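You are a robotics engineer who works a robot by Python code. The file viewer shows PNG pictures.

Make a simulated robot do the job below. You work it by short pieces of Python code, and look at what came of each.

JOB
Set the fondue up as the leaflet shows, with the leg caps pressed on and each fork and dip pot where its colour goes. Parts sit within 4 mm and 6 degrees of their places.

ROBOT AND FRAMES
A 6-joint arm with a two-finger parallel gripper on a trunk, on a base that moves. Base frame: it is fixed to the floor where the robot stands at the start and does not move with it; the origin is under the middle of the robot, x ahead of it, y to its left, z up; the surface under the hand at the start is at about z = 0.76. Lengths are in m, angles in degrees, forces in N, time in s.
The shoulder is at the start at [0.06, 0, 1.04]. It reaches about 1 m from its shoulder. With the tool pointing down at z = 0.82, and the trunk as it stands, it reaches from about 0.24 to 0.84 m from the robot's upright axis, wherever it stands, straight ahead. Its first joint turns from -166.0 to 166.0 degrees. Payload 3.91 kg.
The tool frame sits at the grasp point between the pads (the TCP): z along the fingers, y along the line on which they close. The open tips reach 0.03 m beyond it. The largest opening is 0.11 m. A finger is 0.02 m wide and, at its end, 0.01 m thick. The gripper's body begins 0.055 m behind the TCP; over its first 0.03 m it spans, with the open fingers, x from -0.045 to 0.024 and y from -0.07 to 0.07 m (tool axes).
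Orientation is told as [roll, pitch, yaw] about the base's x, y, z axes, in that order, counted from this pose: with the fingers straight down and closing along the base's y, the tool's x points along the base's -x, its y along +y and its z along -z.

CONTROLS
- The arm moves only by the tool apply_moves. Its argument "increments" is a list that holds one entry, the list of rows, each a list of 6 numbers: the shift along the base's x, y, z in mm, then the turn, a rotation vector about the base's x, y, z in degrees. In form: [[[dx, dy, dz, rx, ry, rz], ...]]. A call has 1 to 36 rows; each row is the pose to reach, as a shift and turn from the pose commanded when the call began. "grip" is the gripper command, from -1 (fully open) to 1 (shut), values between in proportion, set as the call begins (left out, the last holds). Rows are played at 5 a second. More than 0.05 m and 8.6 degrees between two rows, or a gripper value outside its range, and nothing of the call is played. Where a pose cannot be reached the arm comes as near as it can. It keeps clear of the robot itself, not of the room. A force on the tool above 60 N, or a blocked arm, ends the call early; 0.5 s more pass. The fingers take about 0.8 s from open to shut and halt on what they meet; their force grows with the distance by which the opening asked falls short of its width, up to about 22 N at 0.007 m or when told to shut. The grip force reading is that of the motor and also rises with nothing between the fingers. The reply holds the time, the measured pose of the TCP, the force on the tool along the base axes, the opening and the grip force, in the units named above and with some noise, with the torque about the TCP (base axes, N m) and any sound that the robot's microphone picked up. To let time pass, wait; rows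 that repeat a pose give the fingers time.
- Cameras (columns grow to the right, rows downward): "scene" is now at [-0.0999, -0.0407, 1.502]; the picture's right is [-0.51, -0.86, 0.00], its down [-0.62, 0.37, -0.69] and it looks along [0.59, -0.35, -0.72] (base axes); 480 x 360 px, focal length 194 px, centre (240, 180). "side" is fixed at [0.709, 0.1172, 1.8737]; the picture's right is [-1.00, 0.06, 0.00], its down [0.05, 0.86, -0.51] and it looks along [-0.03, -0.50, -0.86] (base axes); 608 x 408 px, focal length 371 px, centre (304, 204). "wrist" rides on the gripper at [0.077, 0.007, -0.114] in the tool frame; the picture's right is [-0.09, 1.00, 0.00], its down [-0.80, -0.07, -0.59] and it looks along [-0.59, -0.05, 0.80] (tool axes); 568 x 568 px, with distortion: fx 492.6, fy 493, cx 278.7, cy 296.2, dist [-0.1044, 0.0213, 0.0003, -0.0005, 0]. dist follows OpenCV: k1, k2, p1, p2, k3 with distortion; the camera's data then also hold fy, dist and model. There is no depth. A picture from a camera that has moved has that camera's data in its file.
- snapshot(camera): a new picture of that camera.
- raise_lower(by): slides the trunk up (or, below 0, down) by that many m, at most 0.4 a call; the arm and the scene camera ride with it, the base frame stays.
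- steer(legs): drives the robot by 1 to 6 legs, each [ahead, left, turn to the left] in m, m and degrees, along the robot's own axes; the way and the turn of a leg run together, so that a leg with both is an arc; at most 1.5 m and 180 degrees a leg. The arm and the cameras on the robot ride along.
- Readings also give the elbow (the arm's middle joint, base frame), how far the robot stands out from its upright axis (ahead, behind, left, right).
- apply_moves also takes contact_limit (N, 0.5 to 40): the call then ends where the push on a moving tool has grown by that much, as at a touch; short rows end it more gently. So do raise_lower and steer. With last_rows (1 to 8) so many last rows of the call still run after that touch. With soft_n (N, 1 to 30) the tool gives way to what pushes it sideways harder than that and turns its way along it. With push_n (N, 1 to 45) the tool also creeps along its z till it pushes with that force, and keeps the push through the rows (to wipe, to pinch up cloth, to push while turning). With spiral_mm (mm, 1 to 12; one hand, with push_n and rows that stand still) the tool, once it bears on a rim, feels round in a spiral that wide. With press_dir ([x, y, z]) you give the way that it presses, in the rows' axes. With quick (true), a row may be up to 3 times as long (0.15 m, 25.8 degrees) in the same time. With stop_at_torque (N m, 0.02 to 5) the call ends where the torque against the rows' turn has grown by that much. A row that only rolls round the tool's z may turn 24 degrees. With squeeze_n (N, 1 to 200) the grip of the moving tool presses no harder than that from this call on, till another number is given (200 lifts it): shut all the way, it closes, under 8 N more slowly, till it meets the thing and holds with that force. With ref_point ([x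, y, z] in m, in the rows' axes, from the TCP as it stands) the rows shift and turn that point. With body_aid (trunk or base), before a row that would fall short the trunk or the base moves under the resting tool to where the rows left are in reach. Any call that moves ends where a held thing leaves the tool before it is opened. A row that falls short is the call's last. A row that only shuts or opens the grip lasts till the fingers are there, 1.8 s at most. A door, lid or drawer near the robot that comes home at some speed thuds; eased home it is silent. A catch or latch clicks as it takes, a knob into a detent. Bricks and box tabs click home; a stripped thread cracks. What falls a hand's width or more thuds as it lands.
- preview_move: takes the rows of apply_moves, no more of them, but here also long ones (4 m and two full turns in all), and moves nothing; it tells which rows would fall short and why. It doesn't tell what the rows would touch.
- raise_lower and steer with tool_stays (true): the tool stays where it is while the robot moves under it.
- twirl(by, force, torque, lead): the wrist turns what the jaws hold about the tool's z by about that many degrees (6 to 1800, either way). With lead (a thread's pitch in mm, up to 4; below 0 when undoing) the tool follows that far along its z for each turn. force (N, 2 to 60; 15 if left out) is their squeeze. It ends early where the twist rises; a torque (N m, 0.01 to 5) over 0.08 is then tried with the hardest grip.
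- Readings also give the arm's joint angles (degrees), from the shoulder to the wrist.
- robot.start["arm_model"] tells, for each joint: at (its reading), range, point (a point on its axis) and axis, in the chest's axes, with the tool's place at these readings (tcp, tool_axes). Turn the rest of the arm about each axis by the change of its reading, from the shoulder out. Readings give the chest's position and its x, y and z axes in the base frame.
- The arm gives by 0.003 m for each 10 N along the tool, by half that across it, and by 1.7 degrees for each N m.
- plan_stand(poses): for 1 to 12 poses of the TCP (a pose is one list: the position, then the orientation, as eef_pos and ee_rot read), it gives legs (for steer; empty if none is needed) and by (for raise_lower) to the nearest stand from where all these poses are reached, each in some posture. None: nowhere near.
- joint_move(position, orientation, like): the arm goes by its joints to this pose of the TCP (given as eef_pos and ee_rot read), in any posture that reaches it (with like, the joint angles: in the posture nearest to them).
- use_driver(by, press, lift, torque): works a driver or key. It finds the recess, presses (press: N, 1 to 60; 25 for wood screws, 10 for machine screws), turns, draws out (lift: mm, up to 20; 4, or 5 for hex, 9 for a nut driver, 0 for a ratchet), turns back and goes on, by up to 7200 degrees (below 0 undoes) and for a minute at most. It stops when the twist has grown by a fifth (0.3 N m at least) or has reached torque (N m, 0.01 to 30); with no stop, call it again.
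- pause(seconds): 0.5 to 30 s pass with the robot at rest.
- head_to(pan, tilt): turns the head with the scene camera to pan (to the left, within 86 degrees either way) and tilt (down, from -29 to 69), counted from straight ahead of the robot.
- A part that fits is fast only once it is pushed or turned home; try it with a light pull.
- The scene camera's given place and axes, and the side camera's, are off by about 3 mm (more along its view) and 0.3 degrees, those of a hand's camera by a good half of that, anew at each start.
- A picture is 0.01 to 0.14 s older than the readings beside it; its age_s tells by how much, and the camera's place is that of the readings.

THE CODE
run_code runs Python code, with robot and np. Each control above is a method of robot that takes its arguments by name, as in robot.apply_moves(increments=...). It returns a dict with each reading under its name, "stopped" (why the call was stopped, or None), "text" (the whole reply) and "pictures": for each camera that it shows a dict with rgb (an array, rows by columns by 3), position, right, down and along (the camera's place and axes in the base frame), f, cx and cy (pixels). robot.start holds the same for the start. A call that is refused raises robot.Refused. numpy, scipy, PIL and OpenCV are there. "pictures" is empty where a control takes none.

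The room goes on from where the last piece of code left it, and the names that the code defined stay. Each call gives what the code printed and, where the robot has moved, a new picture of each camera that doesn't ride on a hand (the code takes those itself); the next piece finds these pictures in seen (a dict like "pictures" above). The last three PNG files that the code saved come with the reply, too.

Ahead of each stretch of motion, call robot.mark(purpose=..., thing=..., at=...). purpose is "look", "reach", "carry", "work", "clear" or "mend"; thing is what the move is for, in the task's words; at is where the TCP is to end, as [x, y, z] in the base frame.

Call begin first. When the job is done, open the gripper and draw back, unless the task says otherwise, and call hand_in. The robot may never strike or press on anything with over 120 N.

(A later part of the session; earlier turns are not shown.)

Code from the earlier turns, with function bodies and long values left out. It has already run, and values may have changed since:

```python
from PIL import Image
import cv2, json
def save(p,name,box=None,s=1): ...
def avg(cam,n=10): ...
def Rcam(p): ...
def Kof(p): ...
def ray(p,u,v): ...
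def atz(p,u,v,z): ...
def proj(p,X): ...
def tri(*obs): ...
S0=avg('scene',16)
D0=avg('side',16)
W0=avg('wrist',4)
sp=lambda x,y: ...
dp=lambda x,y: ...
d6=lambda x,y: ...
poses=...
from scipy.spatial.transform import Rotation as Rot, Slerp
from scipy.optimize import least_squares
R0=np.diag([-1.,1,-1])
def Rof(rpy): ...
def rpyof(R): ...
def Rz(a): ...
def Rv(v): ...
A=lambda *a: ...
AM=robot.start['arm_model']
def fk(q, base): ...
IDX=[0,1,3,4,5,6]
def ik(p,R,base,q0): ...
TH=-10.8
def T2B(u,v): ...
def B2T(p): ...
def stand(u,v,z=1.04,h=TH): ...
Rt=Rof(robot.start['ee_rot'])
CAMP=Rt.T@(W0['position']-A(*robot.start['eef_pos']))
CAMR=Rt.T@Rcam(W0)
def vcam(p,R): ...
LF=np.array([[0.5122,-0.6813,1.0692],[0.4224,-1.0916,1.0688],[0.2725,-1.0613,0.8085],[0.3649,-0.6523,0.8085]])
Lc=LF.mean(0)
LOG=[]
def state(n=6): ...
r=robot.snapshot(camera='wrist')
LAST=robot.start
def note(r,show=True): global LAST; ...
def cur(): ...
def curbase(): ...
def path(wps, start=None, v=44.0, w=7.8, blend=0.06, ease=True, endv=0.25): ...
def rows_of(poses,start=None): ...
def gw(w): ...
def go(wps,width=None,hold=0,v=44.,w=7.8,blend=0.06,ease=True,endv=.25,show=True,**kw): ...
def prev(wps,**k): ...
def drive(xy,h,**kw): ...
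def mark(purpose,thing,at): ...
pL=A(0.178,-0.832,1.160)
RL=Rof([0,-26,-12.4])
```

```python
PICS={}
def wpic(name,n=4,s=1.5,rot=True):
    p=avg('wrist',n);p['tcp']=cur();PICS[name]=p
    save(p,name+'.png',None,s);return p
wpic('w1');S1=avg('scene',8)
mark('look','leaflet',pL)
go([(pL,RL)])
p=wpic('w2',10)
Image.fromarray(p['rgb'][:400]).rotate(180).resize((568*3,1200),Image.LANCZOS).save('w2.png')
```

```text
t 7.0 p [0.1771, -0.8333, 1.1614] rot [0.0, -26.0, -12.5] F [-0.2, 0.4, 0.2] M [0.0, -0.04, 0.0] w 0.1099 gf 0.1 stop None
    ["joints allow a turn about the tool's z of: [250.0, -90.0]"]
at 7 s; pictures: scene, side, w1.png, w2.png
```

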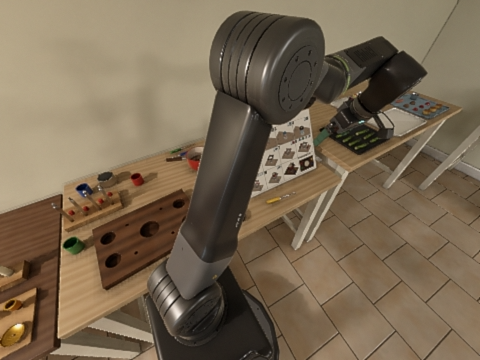

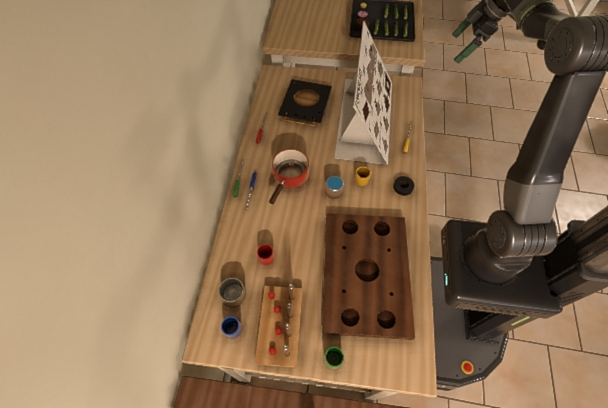

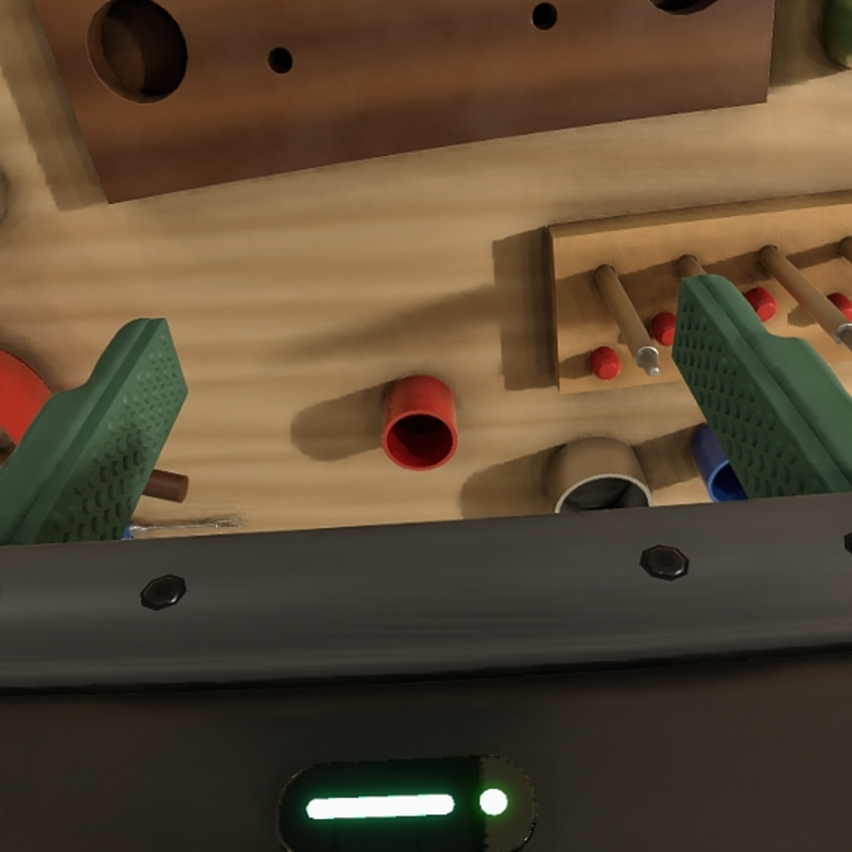

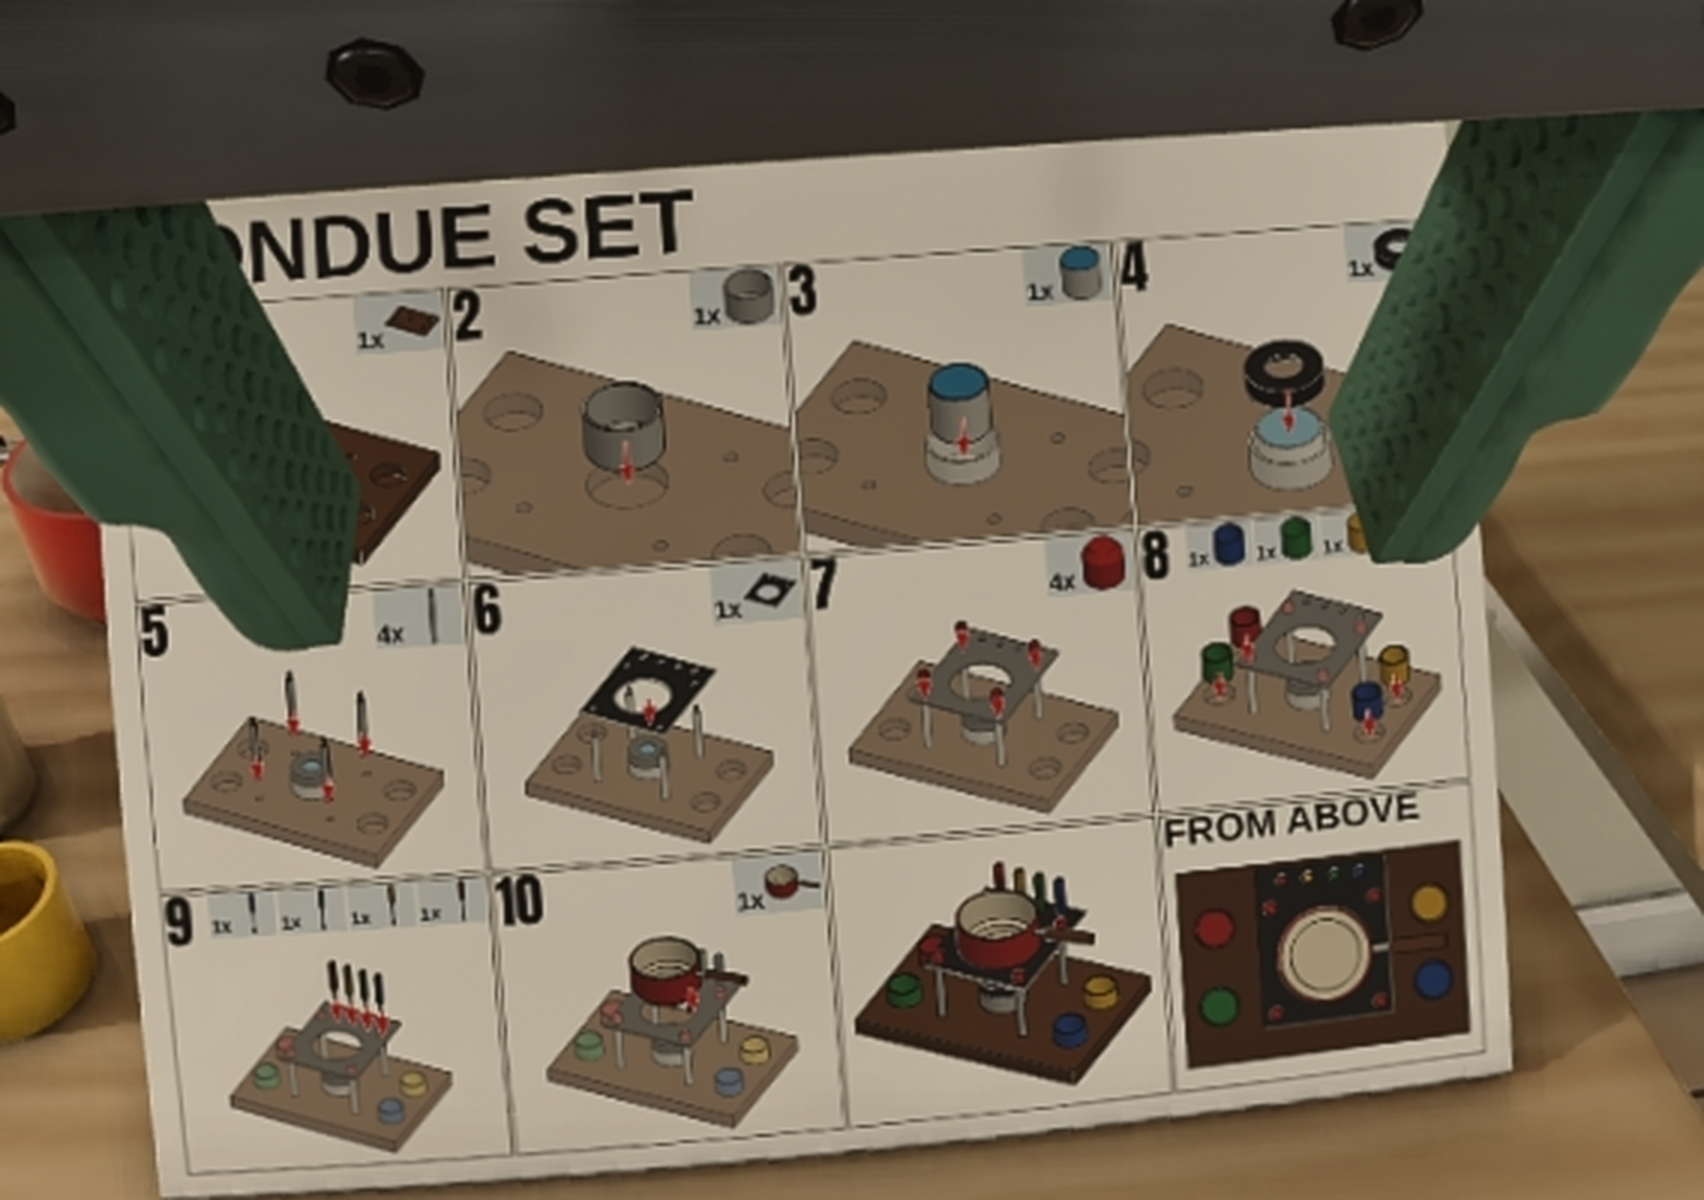

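```python
p=wpic('w2',24)
im=Image.fromarray(p['rgb'][:400]).rotate(180)
im.crop((270,255,510,375)).resize((240*7,120*7),Image.LANCZOS).save('a.png')
im.crop((50,180,280,390)).resize((230*6,210*6),Image.LANCZOS).save('b.png')
# rectified top view
src=np.float32([[1175,872],[1460,840],[1471,1031],[1188,1068]])/3-0.5+1/6
H=cv2.getPerspectiveTransform(src,np.float32([[100,100],[1240,100],[1240,850],[100,850]]))
Image.fromarray(cv2.warpPerspective(np.array(im),H,(1340,950),flags=cv2.INTER_CUBIC)).save('c.png')
```

```text
at 7 s; pictures: a.png, b.png, c.png
```

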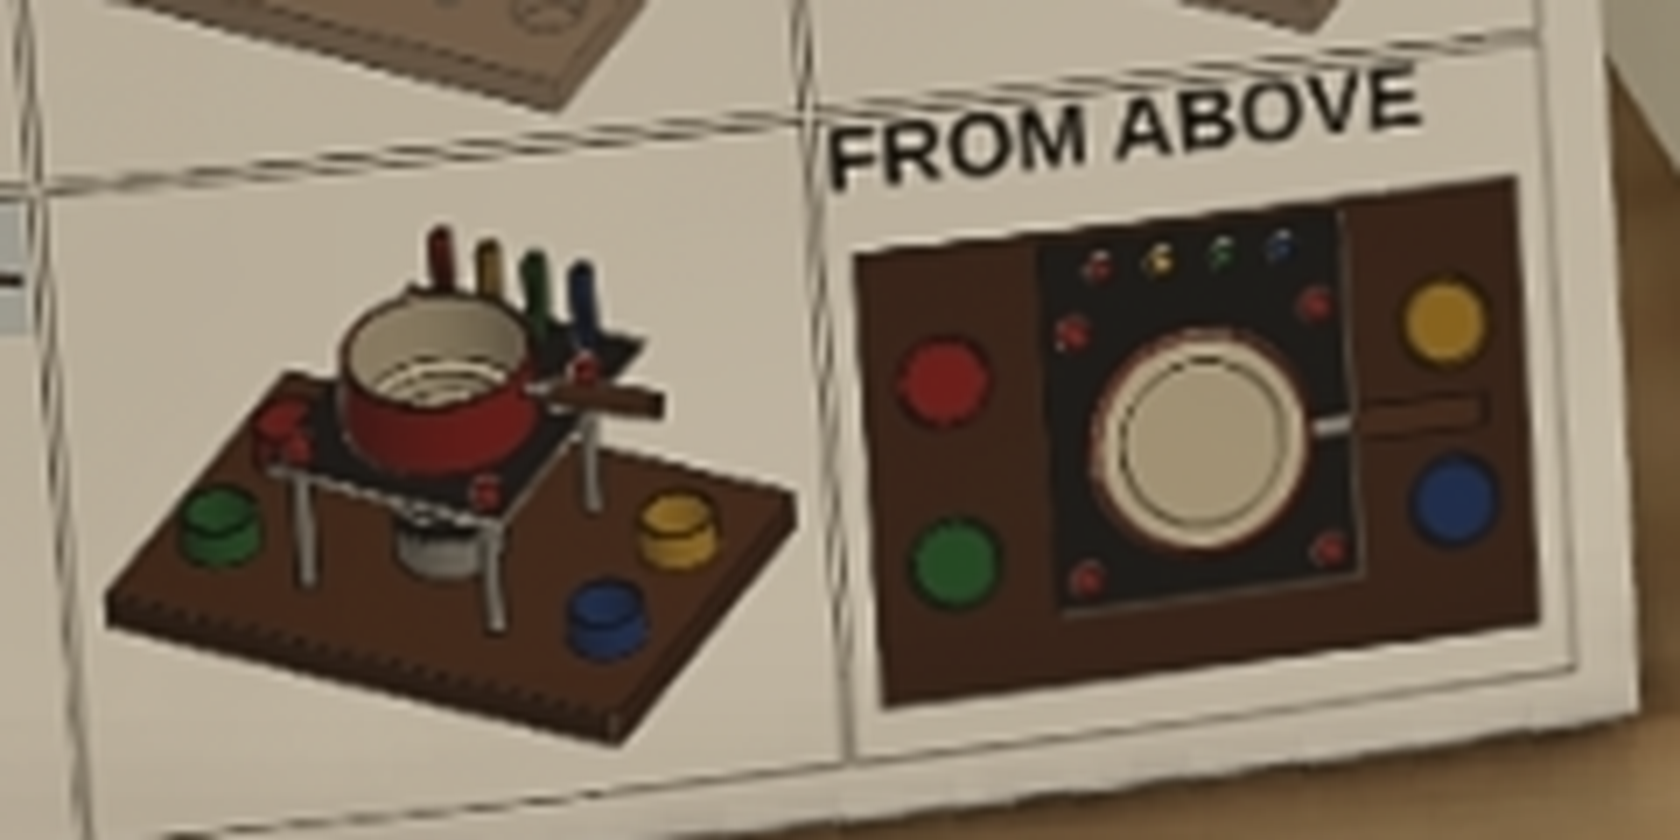

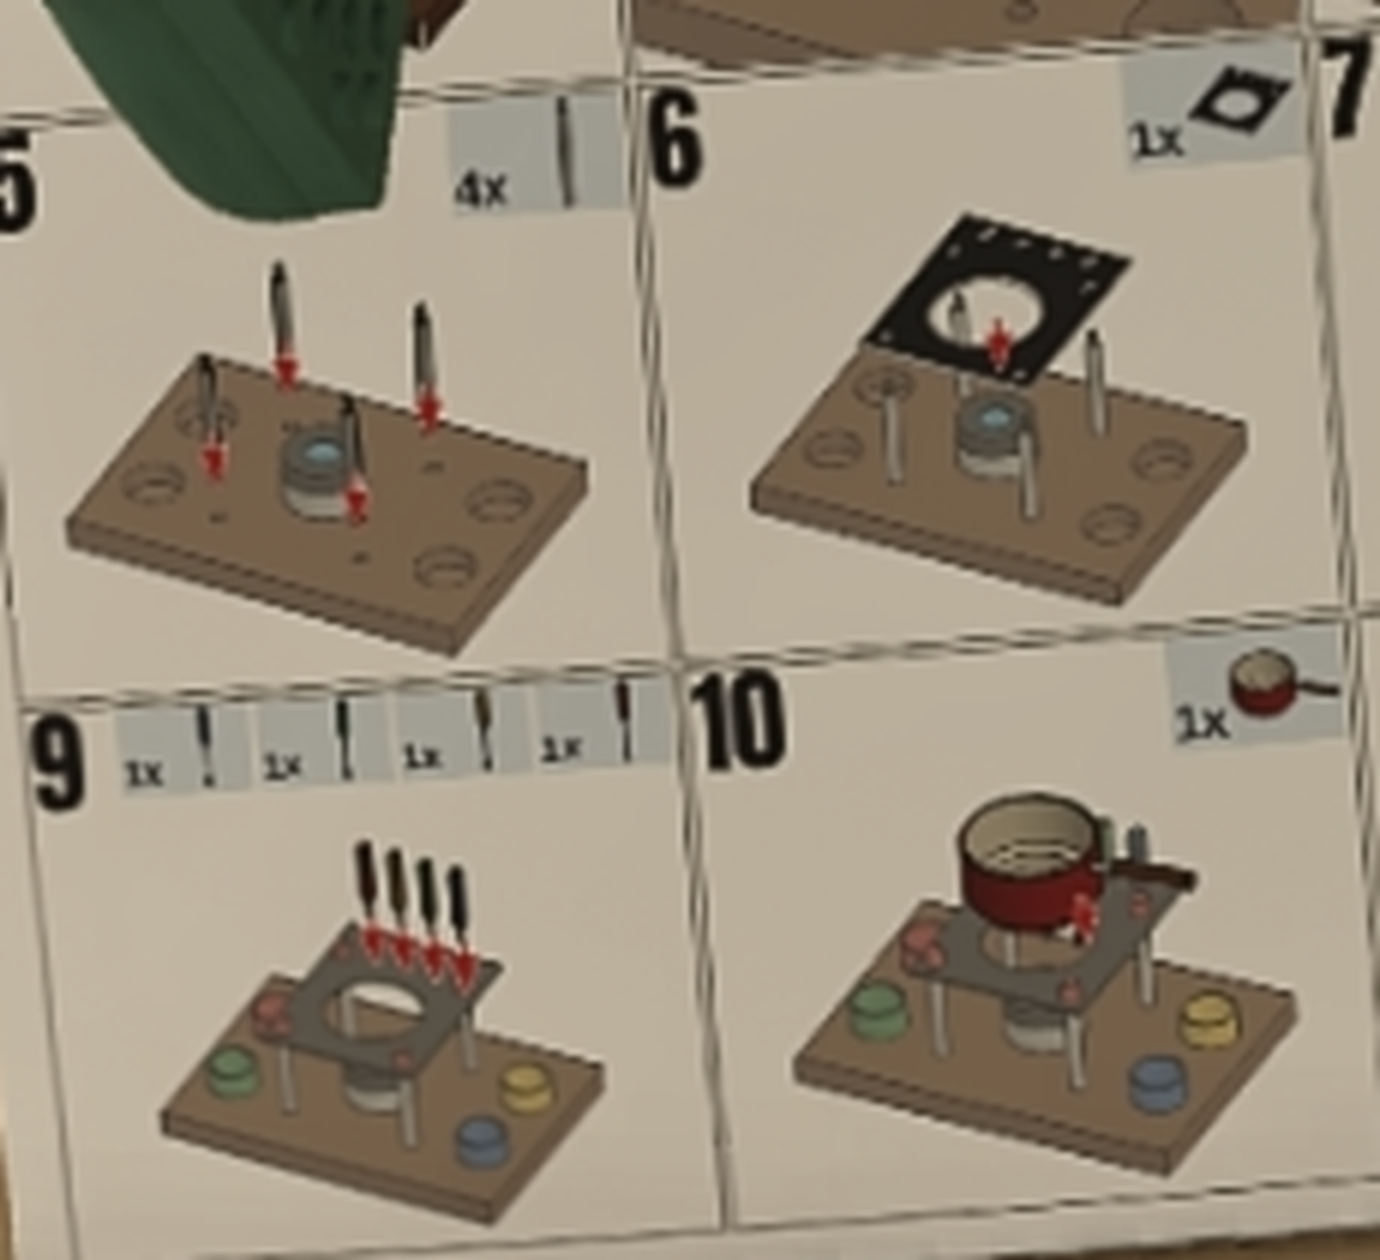

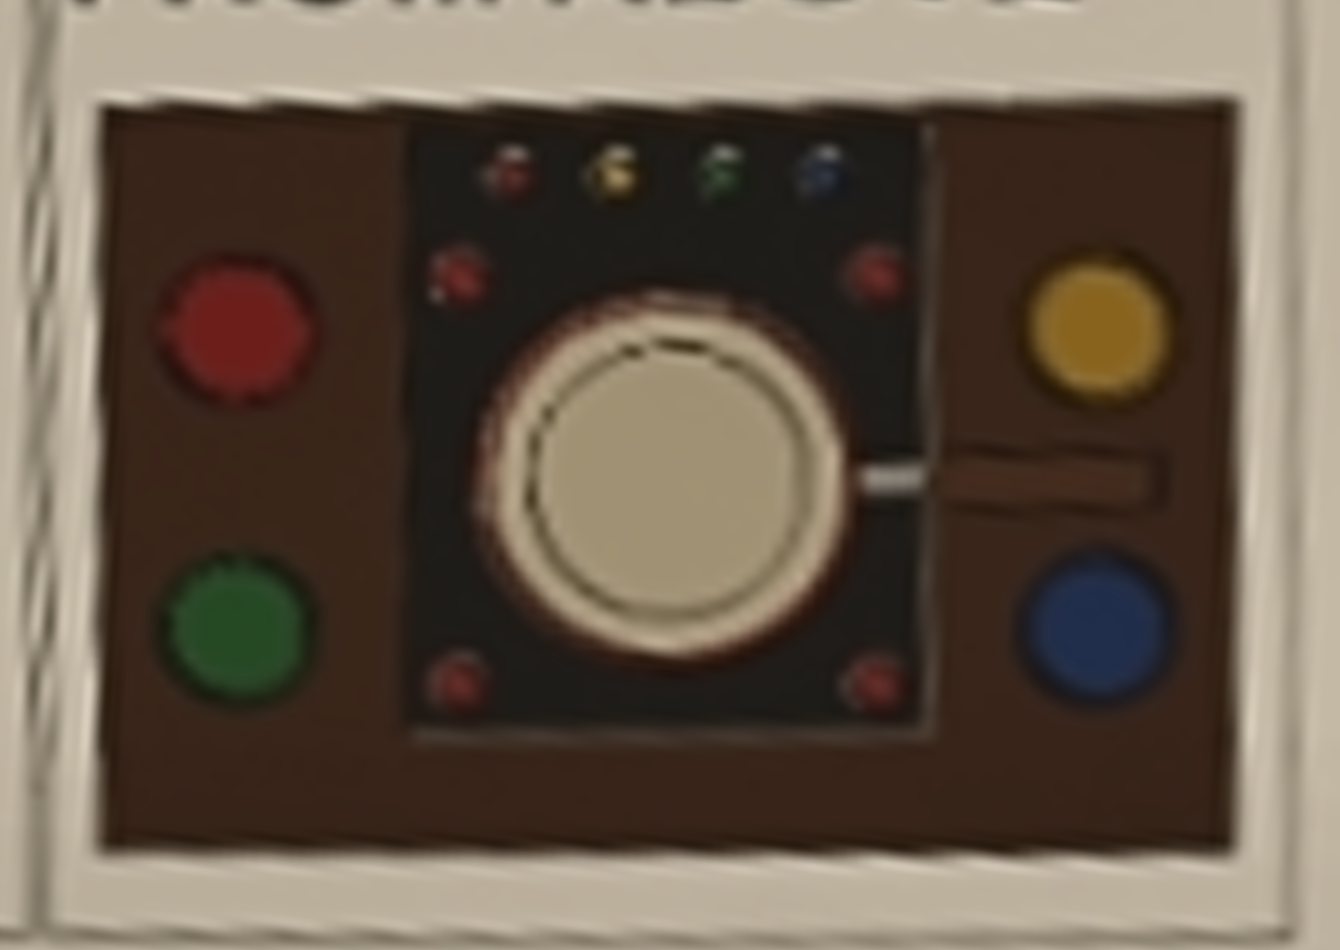

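```python
for i in range(5):
    r=robot.snapshot(camera='wrist');q=r['pictures']['wrist'];print(q['position'],q['along'],r['taken'],r['text'])
for k in ('w1','w2'):
    p=PICS[k];tp,tR=p['tcp'];print(tR.T@(p['position']-tp),Rot.from_matrix(CAMR.T@tR.T@Rcam(p)).as_rotvec(degrees=True))
for L in [robot.start]+LOG:
    P,R,_=fk(L['joint angles'],(A(*L['chest position']),np.array(L['chest axes']).T));print(P,L['eef_pos'],rpyof(R),L['ee_rot'])
print(robot.start['pictures']['wrist']['position'],W0['position'])
import os;print(os.listdir('.'))
save(PICS['w1'],'a.png',(330,130,568,350),6)
```

```text
[ 0.0622 -0.8023  1.2308] [ 0.8526 -0.2412 -0.4635]  taken
[ 0.0622 -0.8023  1.2308] [ 0.8526 -0.2412 -0.4635]  taken
[ 0.0622 -0.8023  1.2308] [ 0.8526 -0.2412 -0.4635]  taken
[ 0.0622 -0.8023  1.2308] [ 0.8526 -0.2412 -0.4635]  taken
[ 0.0622 -0.8023  1.2308] [ 0.8526 -0.2412 -0.4635]  taken
[ 0.0774  0.0065 -0.1137] [-0.0545  0.0033  0.0036]
[ 0.0764  0.0054 -0.1145] [0.0564 0.1302 0.2129]
[0.5017 0.0706 1.1269] [0.5038, 0.071, 1.1268] [0.0006 0.0125 0.0035] [0.0, 0.0, 0.0]
[ 0.5983 -0.2679  1.1268] [0.5985, -0.2673, 1.1258] [  0.0077   0.012  -10.9491] [0.0, 0.2, -10.9]
[ 0.1775 -0.833   1.1609] [0.1771, -0.8333, 1.1614] [  0.1292 -25.9869 -12.4733] [0.0, -26.0, -12.5]
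[0.426  0.0763 1.2397] [0.426  0.0763 1.2397]
['now.json', '.link', 'w2.png', '.new', 'a.png', '.mark', 'c.png', 's.png', 'd2.png', 'w.png', '.shown', 'd.png', 'printed.txt', 'pics', 'w1.png', 'b.png']
at 7 s; pictures: a.png
```

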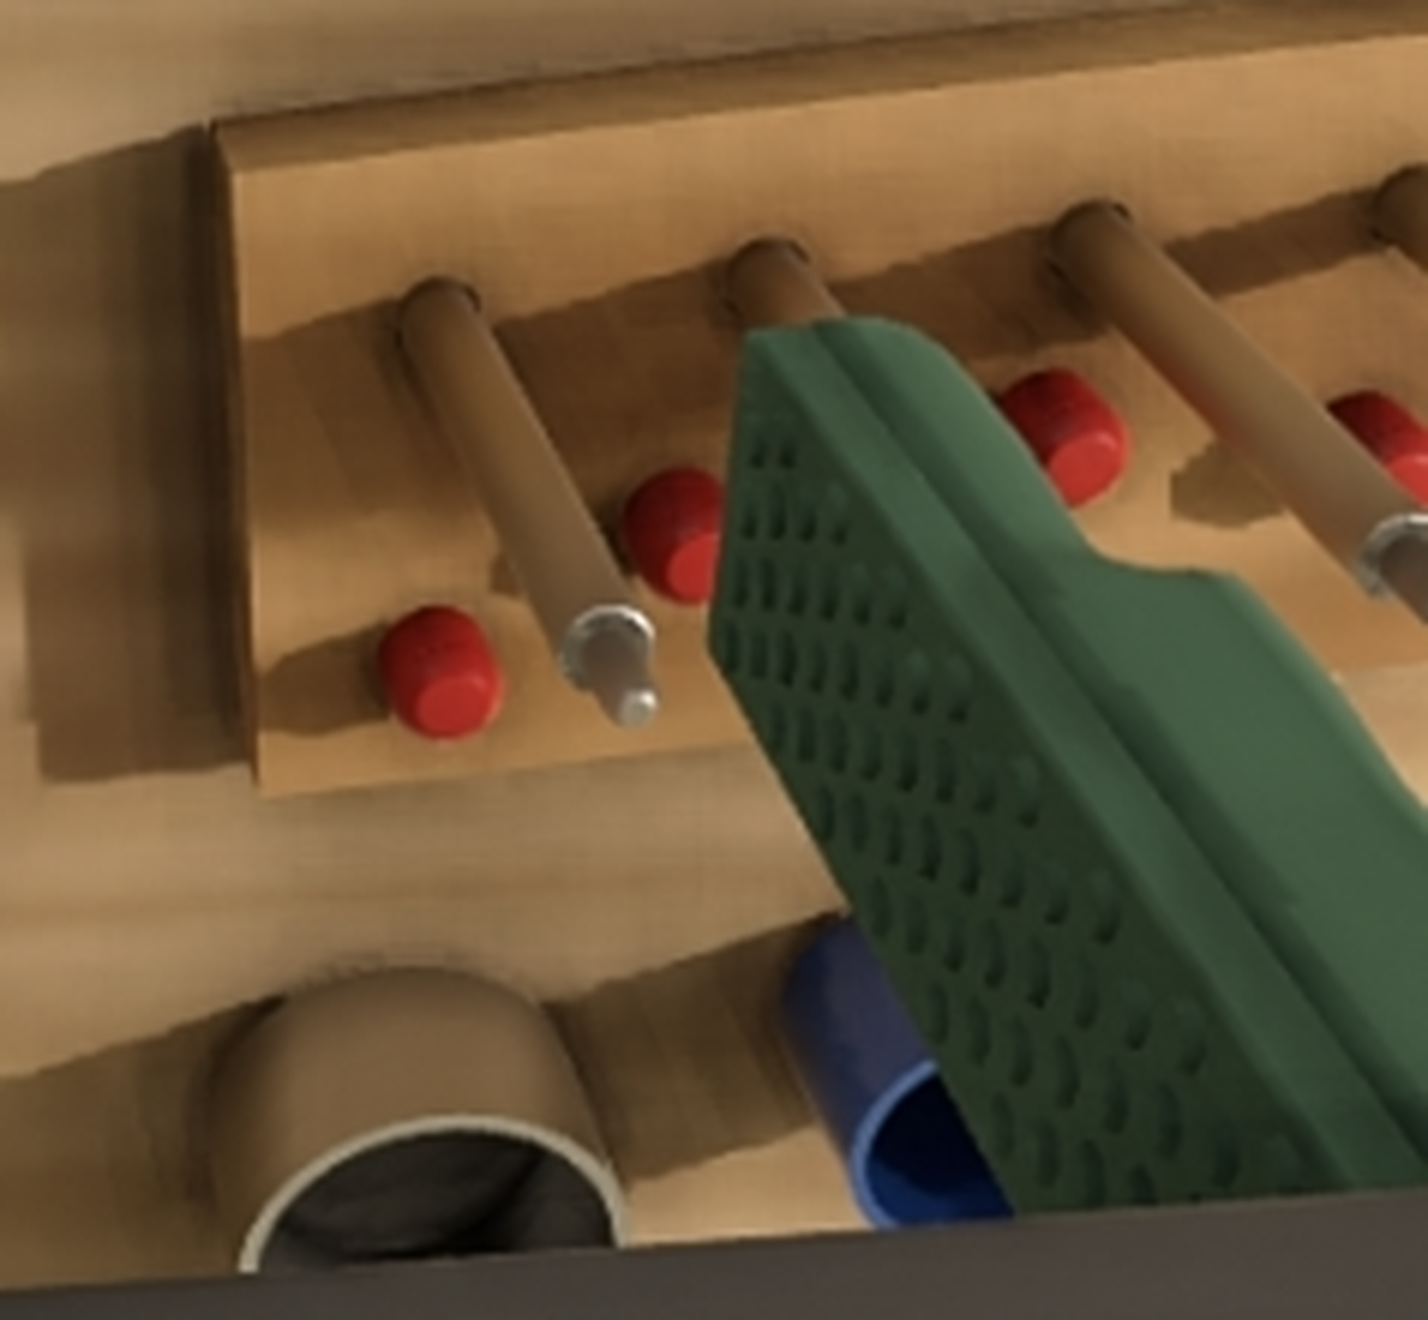

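```python
CAMP=A(0.0772,0.0060,-0.1137)
def campose(p):
    R=Rcam(p)@CAMR.T;return p['position']-R@CAMP,R
for k in ('w1','w2'):
    P,R=campose(PICS[k]);print(k,P,rpyof(R))
mark('reach','burner cup',[0.892,-0.215,0.855])
go([(A(0.30,-0.50,1.13),Rof([0,-10,-12])),(A(0.435,-0.28,1.08),Rof([0,0,-8]))],blend=.15)
p=wpic('w3',8);P,R=campose(p);print(P,rpyof(R))
```

```text
w1 [ 0.5985 -0.2668  1.1259] [ -0.0001   0.1453 -10.9009]
w2 [ 0.1773 -0.8336  1.1623] [  0.281  -25.9641 -12.6041]
t 10.1 p [0.3142, -0.4855, 1.1238] rot [0.2, -9.5, -11.6] F [0.7, -0.2, -0.4] M [0.01, 0.0, 0.0] w 0.1099 gf 0.1 stop None
    ["out of reach, approached as far as the arm can: row 10 (row 10: the arm would meet the robot's body; short by 0.009 m and 0.0 degrees)", "joints allow a turn about the tool's z of: [200.0, -130.0]"]
[ 0.3144 -0.4853  1.1235] [ -0.0057  -9.409  -11.4423]
at 10 s; pictures: scene, side, w3.png
```

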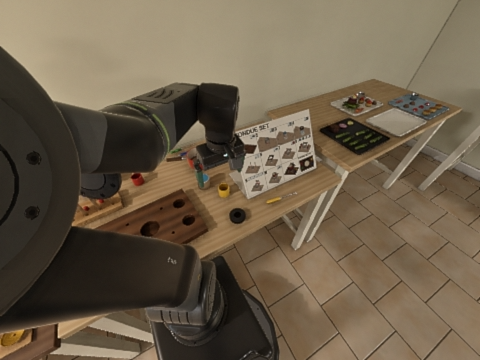

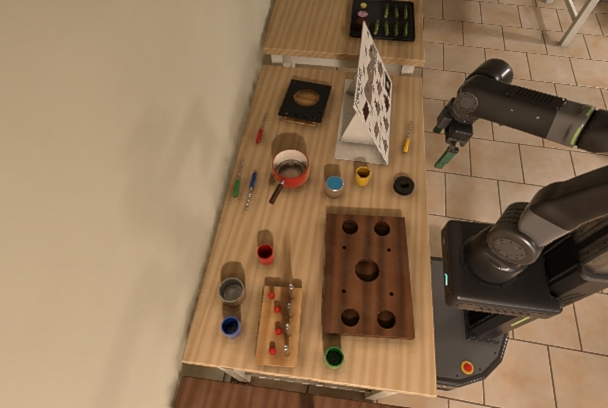

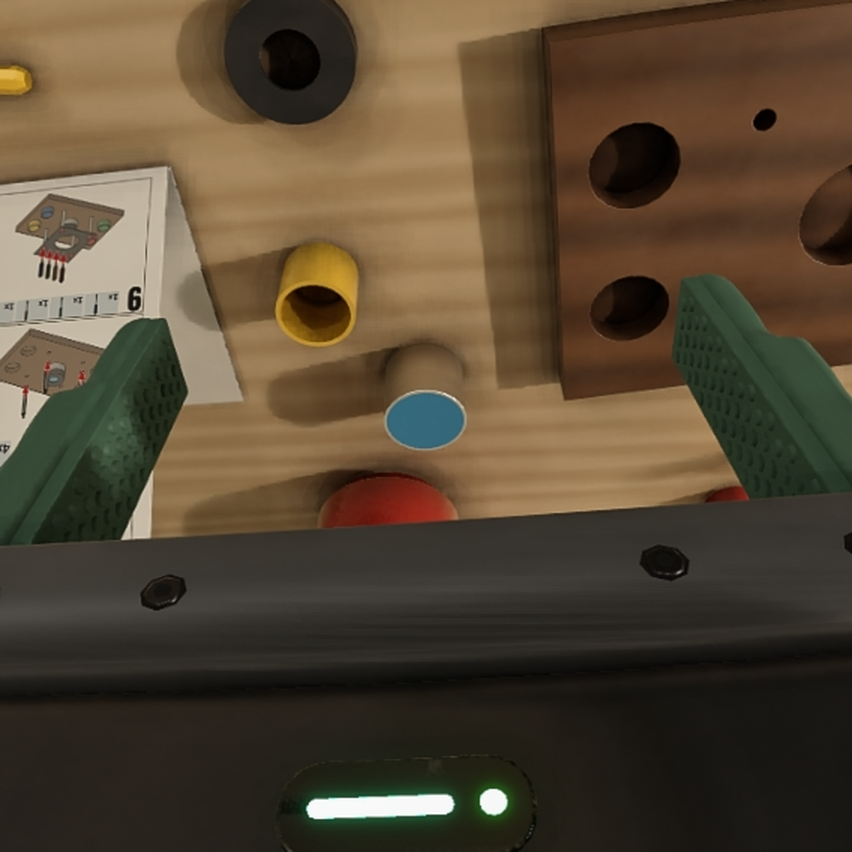

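```python
print(LAST['joint angles'],LAST['elbow'])
def okpath(wps,**k):
    ps=path(wps,**k);n=len(ps);ps=ps if n<=36 else [ps[int(i)] for i in np.linspace(0,n-1,36)]
    return robot.preview_move(increments=[rows_of(ps)])['text']
for wp in ([(A(0.42,-0.44,1.09),Rof([0,-3,-10])),(A(0.455,-0.28,1.06),Rof([0,3,-8]))],[(A(0.455,-0.28,1.06),Rof([0,3,-8]))],[(A(0.47,-0.28,1.07),Rof([0,5,-8]))]):
    print(okpath(wp,blend=.1), ik(wp[-1][0],wp[-1][1],curbase(),LAST['joint angles']))
```

```text
[34.4, -4.5, 0.0, 108.0, 5.7, 68.8, -35.5] [0.0939, -0.1931, 1.4639]
every row is in reach (array([-17.8581,   8.3701,   0.    , 108.3949,   0.8243,  66.1936,  14.5624]), np.float64(2.308911663228365e-13))
every row is in reach (array([-17.8581,   8.3701,   0.    , 108.3949,   0.8243,  66.1936,  14.5624]), np.float64(2.308911663228365e-13))
every row is in reach (array([-17.2318,  10.4345,   0.    , 104.2982,   1.2907,  70.1751,  13.7994]), np.float64(2.838106824358098e-13))
at 10 s; pictures: scene, side
```

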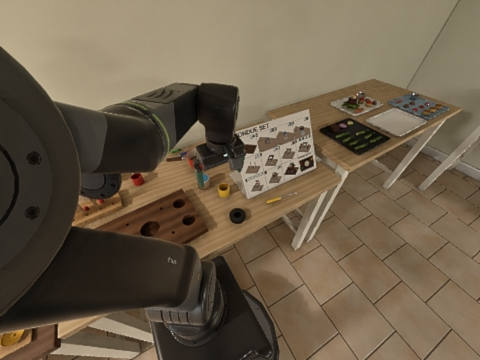

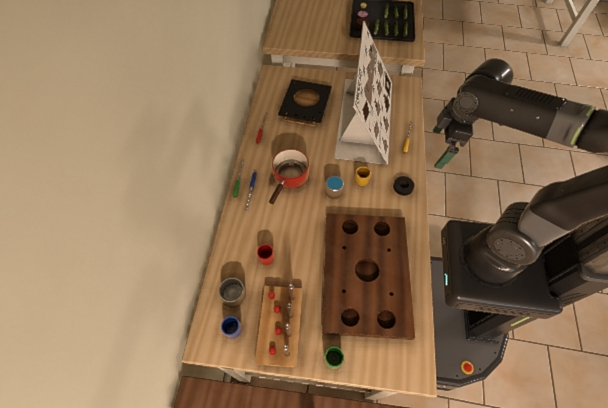

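```python
def go(wps,width=None,hold=0,v=44.,w=7.8,blend=0.06,ease=True,endv=.25,show=True,check=True,**kw):
    ps=path(wps,v=v,w=w,blend=blend,ease=ease,endv=endv)
    if check:
        n=len(ps);pp=ps if n<=36 else [ps[int(i)] for i in np.linspace(0,n-1,36)]
        t=robot.preview_move(increments=[rows_of(pp)])['text']
        if not t.startswith('every row is in reach'): raise RuntimeError(t)
    ps+=[ps[-1]]*hold
    if width is not None: kw['grip']=gw(width)
    st=cur()
    while ps:
        n=len(ps) if len(ps)<=36 else min(36,(len(ps)+1)//2)
        r=note(robot.apply_moves(increments=[rows_of(ps[:n],st)],**kw),show)
        if r['stopped'] or 'out of reach' in r['text']: break
        st=ps[n-1];ps=ps[n:]
    return r
mark('reach','burner cup',[0.892,-0.215,0.855])
go([(A(0.46,-0.27,1.07),Rof([0,3,-8]))])
p=wpic('w4',8);P,R=campose(p);print(P,rpyof(R))
```

```text
t 12.5 p [0.4607, -0.2692, 1.069] rot [-0.2, 2.8, -7.4] F [-0.8, 0.4, -0.5] M [0.02, 0.01, 0.01] w 0.1099 gf 0.1 stop None
    ["joints allow a turn about the tool's z of: [150.0, -180.0]"]
[ 0.4606 -0.2696  1.0681] [-0.2635  2.793  -7.5107]
at 12 s; pictures: scene, side, w4.png
```

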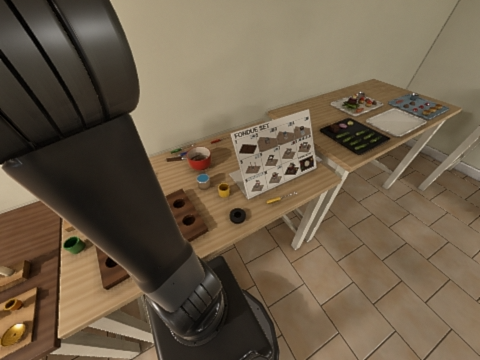

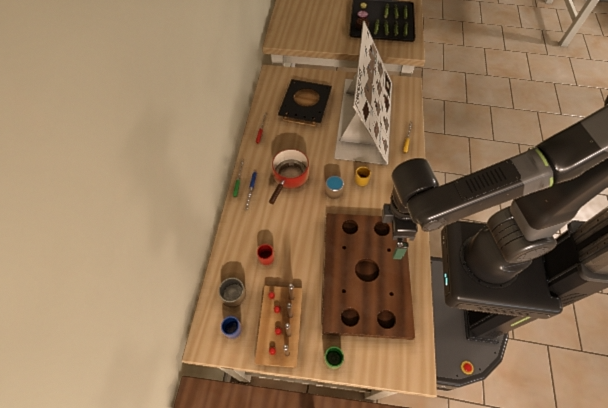

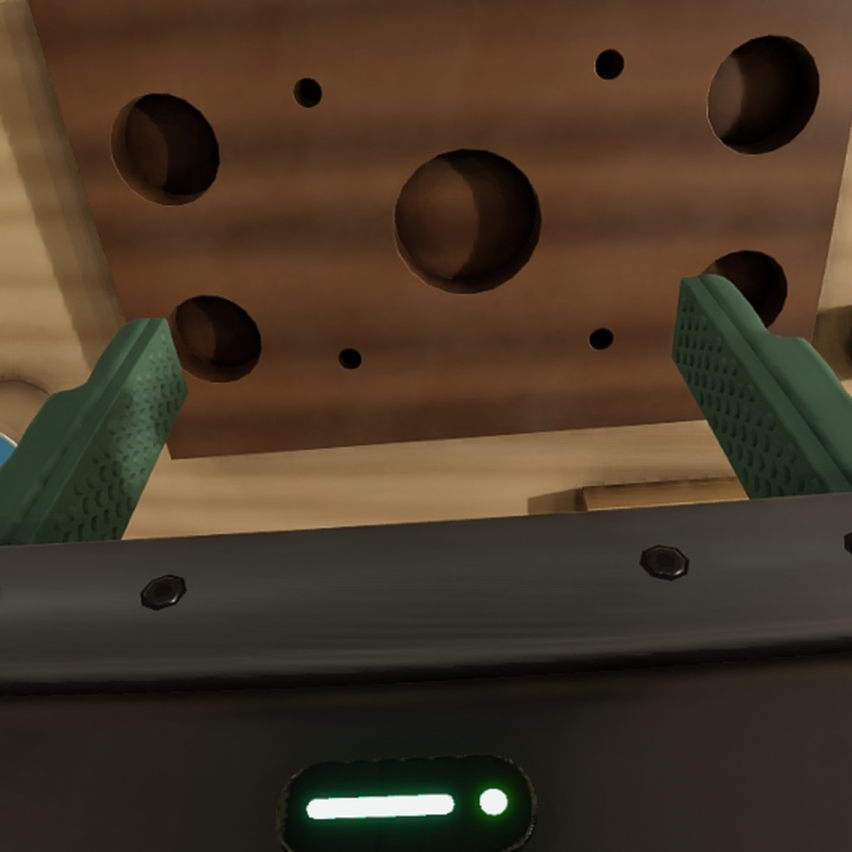

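```python
from scipy.ndimage import map_coordinates, gaussian_filter
PICS['w0']=W0;W0['tcp']=(A(*robot.start['eef_pos']),Rof([0,0,0]))
def circ(c,r,n=60,a0=0,a1=360):
    t=np.radians(np.linspace(a0,a1,n,endpoint=False));return np.c_[c[0]+r*np.cos(t),c[1]+r*np.sin(t),np.full(n,c[2])]
# mask of the open hand in the hand camera
MASK=np.zeros((568,568),np.uint8)
for poly in ([(0,545),(852,488),(852,852),(0,852)],[(0,455),(48,390),(80,378),(120,318),(170,312),(193,392),(122,545),(0,550)],[(678,272),(725,270),(770,330),(805,335),(852,395),(852,500),(745,502),(666,360)]):
    cv2.fillPoly(MASK,[(np.array(poly)/1.5).astype(np.int32)],1)
def edges(p,X,Xo,win=3,sign=0,mask=None,thr=3,chan=None):
    # X: model points, Xo: points just outside; returns subpixel edge points
    uv=proj(p,X);uo=proj(p,Xo);tn=np.gradient(uv,axis=0);nn=np.c_[tn[:,1],-tn[:,0]];nn/=np.linalg.norm(nn,axis=1)[:,None]
    nn*=np.sign(np.sum(nn*(uo-uv),1))[:,None]
    img=p['rgb'].astype(float) if chan is None else chan(p['rgb'].astype(float))[...,None]
    s=np.arange(-win-1,win+1.01,.25);out=[];H,W=img.shape[:2]
    for a,n in zip(uv,nn):
        q=a+s[:,None]*n
        if q.min()<2 or q[:,0].max()>W-3 or q[:,1].max()>H-3: continue
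        if mask is not None and mask[q[:,1].astype(int),q[:,0].astype(int)].any(): continue
        pr=np.stack([map_coordinates(img[...,k],[q[:,1],q[:,0]],order=1) for k in range(img.shape[2])],1)
        g=(pr[4:]-pr[:-4]);g=gaussian_filter(g,(1.5,0))
        g=np.linalg.norm(g,axis=1)/np.sqrt(img.shape[2]) if sign==0 else sign*g.mean(1)
        i=np.argmax(g)
        if i==0 or i==len(g)-1 or g[i]<thr: continue
        d=.5*(g[i-1]-g[i+1])/(g[i-1]-2*g[i]+g[i+1]-1e-9)
        out.append(a+(s[i+2]+.25*d)*n)
    return np.array(out).reshape(-1,2)
def rays(p,uv):
    xy=cv2.undistortPoints(np.array(uv,float).reshape(-1,1,2),Kof(p),np.array(p.get('dist',np.zeros(5)),float)).reshape(-1,2)
    return np.c_[xy,np.ones(len(xy))]@Rcam(p).T
def onz(p,uv,z):
    d=rays(p,uv);return p['position']+d*((z-p['position'][2])/d[:,2])[:,None]
def fitc(p,c,r,sign=0,wins=(5,3,2),a0=0,a1=360,fixr=False,mask='hand',n=60,**k):
    c=np.array(c,float);m=(MASK if 'dist' in p else None) if isinstance(mask,str) else mask
    for win in wins:
        e=edges(p,circ(c,r,n,a0,a1),circ(c,r*1.1,n,a0,a1),win,sign,m,**k)
        if len(e)<8: return None
        Q=onz(p,e,c[2])[:,:2]
        s=least_squares(lambda x:(np.linalg.norm(Q-x[:2],axis=1)-(r if fixr else x[2]))*1000,[c[0],c[1],r],loss='cauchy',f_scale=.4)
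        c[:2]=s.x[:2];r=r if fixr else s.x[2]
    return dict(c=c,r=r,e=e,n=len(e),sd=np.median(abs(s.fun)))
def overlay(p,name,curves=(),pts=(),box=None,s=3):
    box=box or (0,0,p['rgb'].shape[1],380 if 'dist' in p else p['rgb'].shape[0])
    box=tuple(int(b) for b in box)
    im=np.array(Image.fromarray(p['rgb']).crop(box).resize((int((box[2]-box[0])*s),int((box[3]-box[1])*s)),Image.BICUBIC))
    f=lambda uv:((np.array(uv)-box[:2]+.5)*s-.5)
    for X in curves:
        for q in f(proj(p,X)): cv2.circle(im,(int(round(q[0])),int(round(q[1]))),1,(0,255,255),-1)
    for e in pts:
        for q in f(e): cv2.circle(im,(int(round(q[0])),int(round(q[1]))),1,(255,0,255),-1)
    Image.fromarray(im).save(name)
ZB=0.829
w4=PICS['w4']
H0={'C':((468,221),.0345),'Lnr':((308,93),.0065),'Lnl':((609,64),.0065),'Lfr':((350,358),.0065),'Lfl':((601,339),.0065),'Dnr':((165,149),.025),'Dnl':((763,94),.025),'Dfr':((216,338),.025),'Dfl':((742,292),.025)}
FE={}
for n,(uv,r) in H0.items():
    c=atz(w4,uv[0]/1.5,uv[1]/1.5,ZB)
    for k in ('w4','w3','w1','w0','D'):
        p=D0 if k=='D' else PICS[k]
        f=fitc(p,c,r,sign=1,wins=(6,3,2) if k!='D' else (2,1.5))
        if f and f['n']>25: FE[n,k]=f;print(n,k,f['c'],round(f['r']*2000,1),f['n'],round(f['sd'],2))
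```

```text
C w4 [ 0.5012 -0.2577  0.829 ] 71.8 60 0.14
C w3 [ 0.5004 -0.2587  0.829 ] 72.1 27 0.16
C D [ 0.5007 -0.2578  0.829 ] 71.2 58 0.24
Lnr w4 [ 0.4259 -0.3163  0.829 ] 12.6 60 0.05
Lnr w3 [ 0.4253 -0.3174  0.829 ] 12.5 60 0.06
Lnr D [ 0.4249 -0.3172  0.829 ] 10.7 60 0.19
Lnl w4 [ 0.4427 -0.1824  0.829 ] 12.6 60 0.05
Lnl D [ 0.4417 -0.1824  0.829 ] 10.8 60 0.11
Lfr w4 [ 0.5598 -0.3331  0.829 ] 12.4 60 0.06
Lfr w1 [ 0.5609 -0.3309  0.829 ] 12.5 60 0.05
Lfr D [ 0.56   -0.3339  0.829 ] 10.9 60 0.22
Lfl w4 [ 0.5765 -0.1992  0.829 ] 12.5 60 0.06
Lfl w1 [ 0.5777 -0.197   0.829 ] 12.5 46 0.06
Lfl D [ 0.5764 -0.1989  0.829 ] 11.3 60 0.21
Dnr w4 [ 0.4348 -0.3894  0.829 ] 51.6 59 0.1
Dnr w3 [ 0.4342 -0.3905  0.829 ] 51.6 60 0.12
Dnr D [ 0.4342 -0.3908  0.829 ] 50.3 60 0.22
Dnl w4 [ 0.4692 -0.1139  0.829 ] 51.7 60 0.09
Dnl w0 [ 0.4695 -0.1107  0.829 ] 51.6 60 0.1
Dnl D [ 0.4683 -0.113   0.829 ] 50.8 60 0.22
Dfr w4 [ 0.5332 -0.4019  0.829 ] 51.5 44 0.13
Dfr w3 [ 0.5327 -0.4028  0.829 ] 51.6 60 0.11
Dfr w1 [ 0.5343 -0.3995  0.829 ] 51.6 47 0.11
Dfr D [ 0.5334 -0.4031  0.829 ] 50.5 60 0.21
Dfl w4 [ 0.5678 -0.1263  0.829 ] 51.9 30 0.08
Dfl w0 [ 0.5681 -0.1232  0.829 ] 51.5 60 0.12
Dfl D [ 0.5675 -0.125   0.829 ] 50.5 60 0.27
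at 12 s; pictures: none, as the robot has not moved
```

```python
def fitmulti(obs,c,r,wins=(3,2),sign=0,**k):
    c=np.array(c,float)
    for win in wins:
        E=[]
        for p in obs:
            f=fitc(p,c,r,sign=sign,wins=(win,1.5),**k)
            if f: E.append((p,f['e']))
        def res(x): return np.concatenate([(np.linalg.norm(onz(p,e,x[2])[:,:2]-x[:2],axis=1)-x[3])*1000 for p,e in E])
        s=least_squares(res,np.r_[c,r],loss='cauchy',f_scale=.5,x_scale=.001);c=s.x[:3];r=s.x[3]
    return c,r,np.median(abs(s.fun)),[len(e) for p,e in E]
w1,w3=PICS['w1'],PICS['w3']
print('fuel',tri((w3,425/1.5,420/1.5),dp(465,550)), np.linalg.norm(atz(w3,384.5/1.5,421/1.5,.858)-atz(w3,467/1.5,418/1.5,.858)))
print('lid',tri((w3,290/1.5,59/1.5),dp(673,551)))
print('yellow',tri((w3,316/1.5,314/1.5),dp(550,517)))
print('red',tri((w1,419/1.5,441/1.5),dp(256,754)))
print('green',tri((W0,285/1.5,327/1.5),dp(463,1072)))
print('cup',fitmulti([w1,D0],[0.892,-0.215,0.85],.034))
print('fuel',fitmulti([w3,D0],[0.5667,-0.5495,0.858],.028))
print('red',fitmulti([w1,D0],[0.797,-0.325,0.85],.024))
print('yellow',fitmulti([w3,D0],[0.466,-0.593,0.85],.024))
print('green',fitmulti([W0,D0],[0.622,-0.022,0.85],.024))
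save(w3,'a.png',(110,0,350,320),4)
```

```text
fuel (array([ 0.5664, -0.5516,  0.8546]), [np.float64(0.4), np.float64(0.4)]) 0.056659407036703725
lid (array([ 0.3273, -0.555 ,  0.8236]), [np.float64(0.8), np.float64(0.8)])
yellow (array([ 0.4654, -0.5931,  0.8484]), [np.float64(0.5), np.float64(0.5)])
red (array([ 0.7972, -0.3247,  0.8508]), [np.float64(0.4), np.float64(0.4)])
green (array([ 0.6222, -0.0207,  0.8469]), [np.float64(0.2), np.float64(0.2)])
cup (array([ 0.8965, -0.2162,  0.8458]), np.float64(0.03199129403355157), np.float64(0.3232311475165478), [25, 60])
fuel (array([ 0.5693, -0.5558,  0.8526]), np.float64(0.027535650168193534), np.float64(1.2385837622274145), [55, 60])
red (array([ 0.7999, -0.3263,  0.8471]), np.float64(0.02176876075165245), np.float64(0.6004193588468077), [56, 60])
yellow (array([ 0.4653, -0.5935,  0.8479]), np.float64(0.021530486741306296), np.float64(0.24983366093435377), [60, 60])
green (array([ 0.6229, -0.0217,  0.8483]), np.float64(0.021612436134632082), np.float64(0.2728725268345833), [60, 58])
at 12 s; pictures: a.png
```

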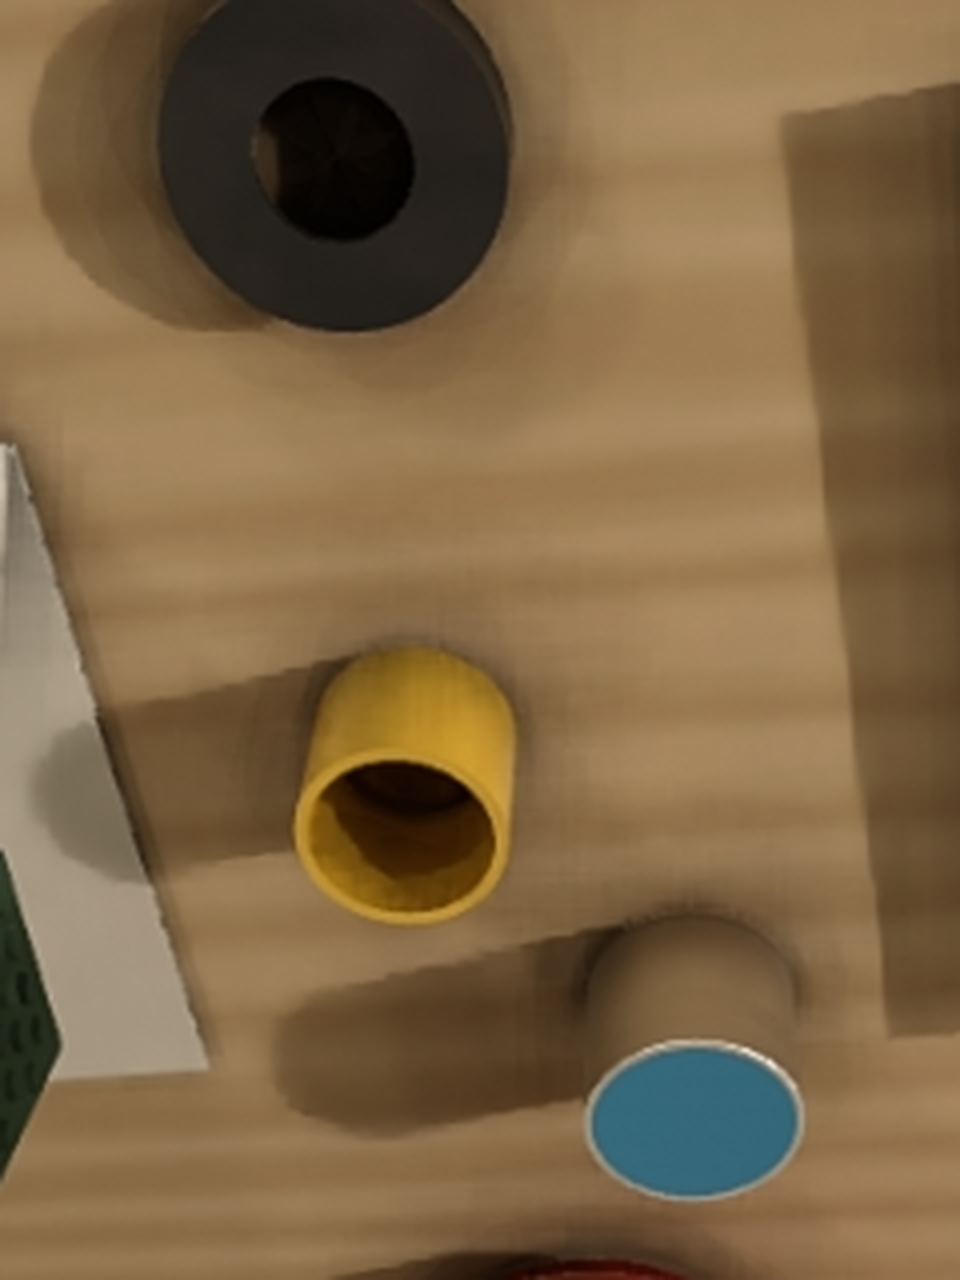

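```python
Rg=Rof([0,0,-8])
mark('reach','burner cup',[0.894,-0.215,0.86])
go([(A(0.87,-0.218,1.03),Rg),(A(0.893,-0.215,0.925),Rg)],width=0.095,blend=.08)
p=wpic('w5',6);P,R=campose(p);print(P,rpyof(R))
```

```text
t 16.6 p [0.8935, -0.215, 0.9249] rot [0.0, 0.1, -8.3] F [0.5, 0.3, 0.4] M [0.01, 0.01, -0.01] w 0.0949 gf 0.0 stop None
    ["joints allow a turn about the tool's z of: [150.0, -180.0]"]
[ 0.8916 -0.2154  0.9245] [ 0.0007  0.2629 -8.2603]
at 17 s; pictures: scene, side, w5.png
```

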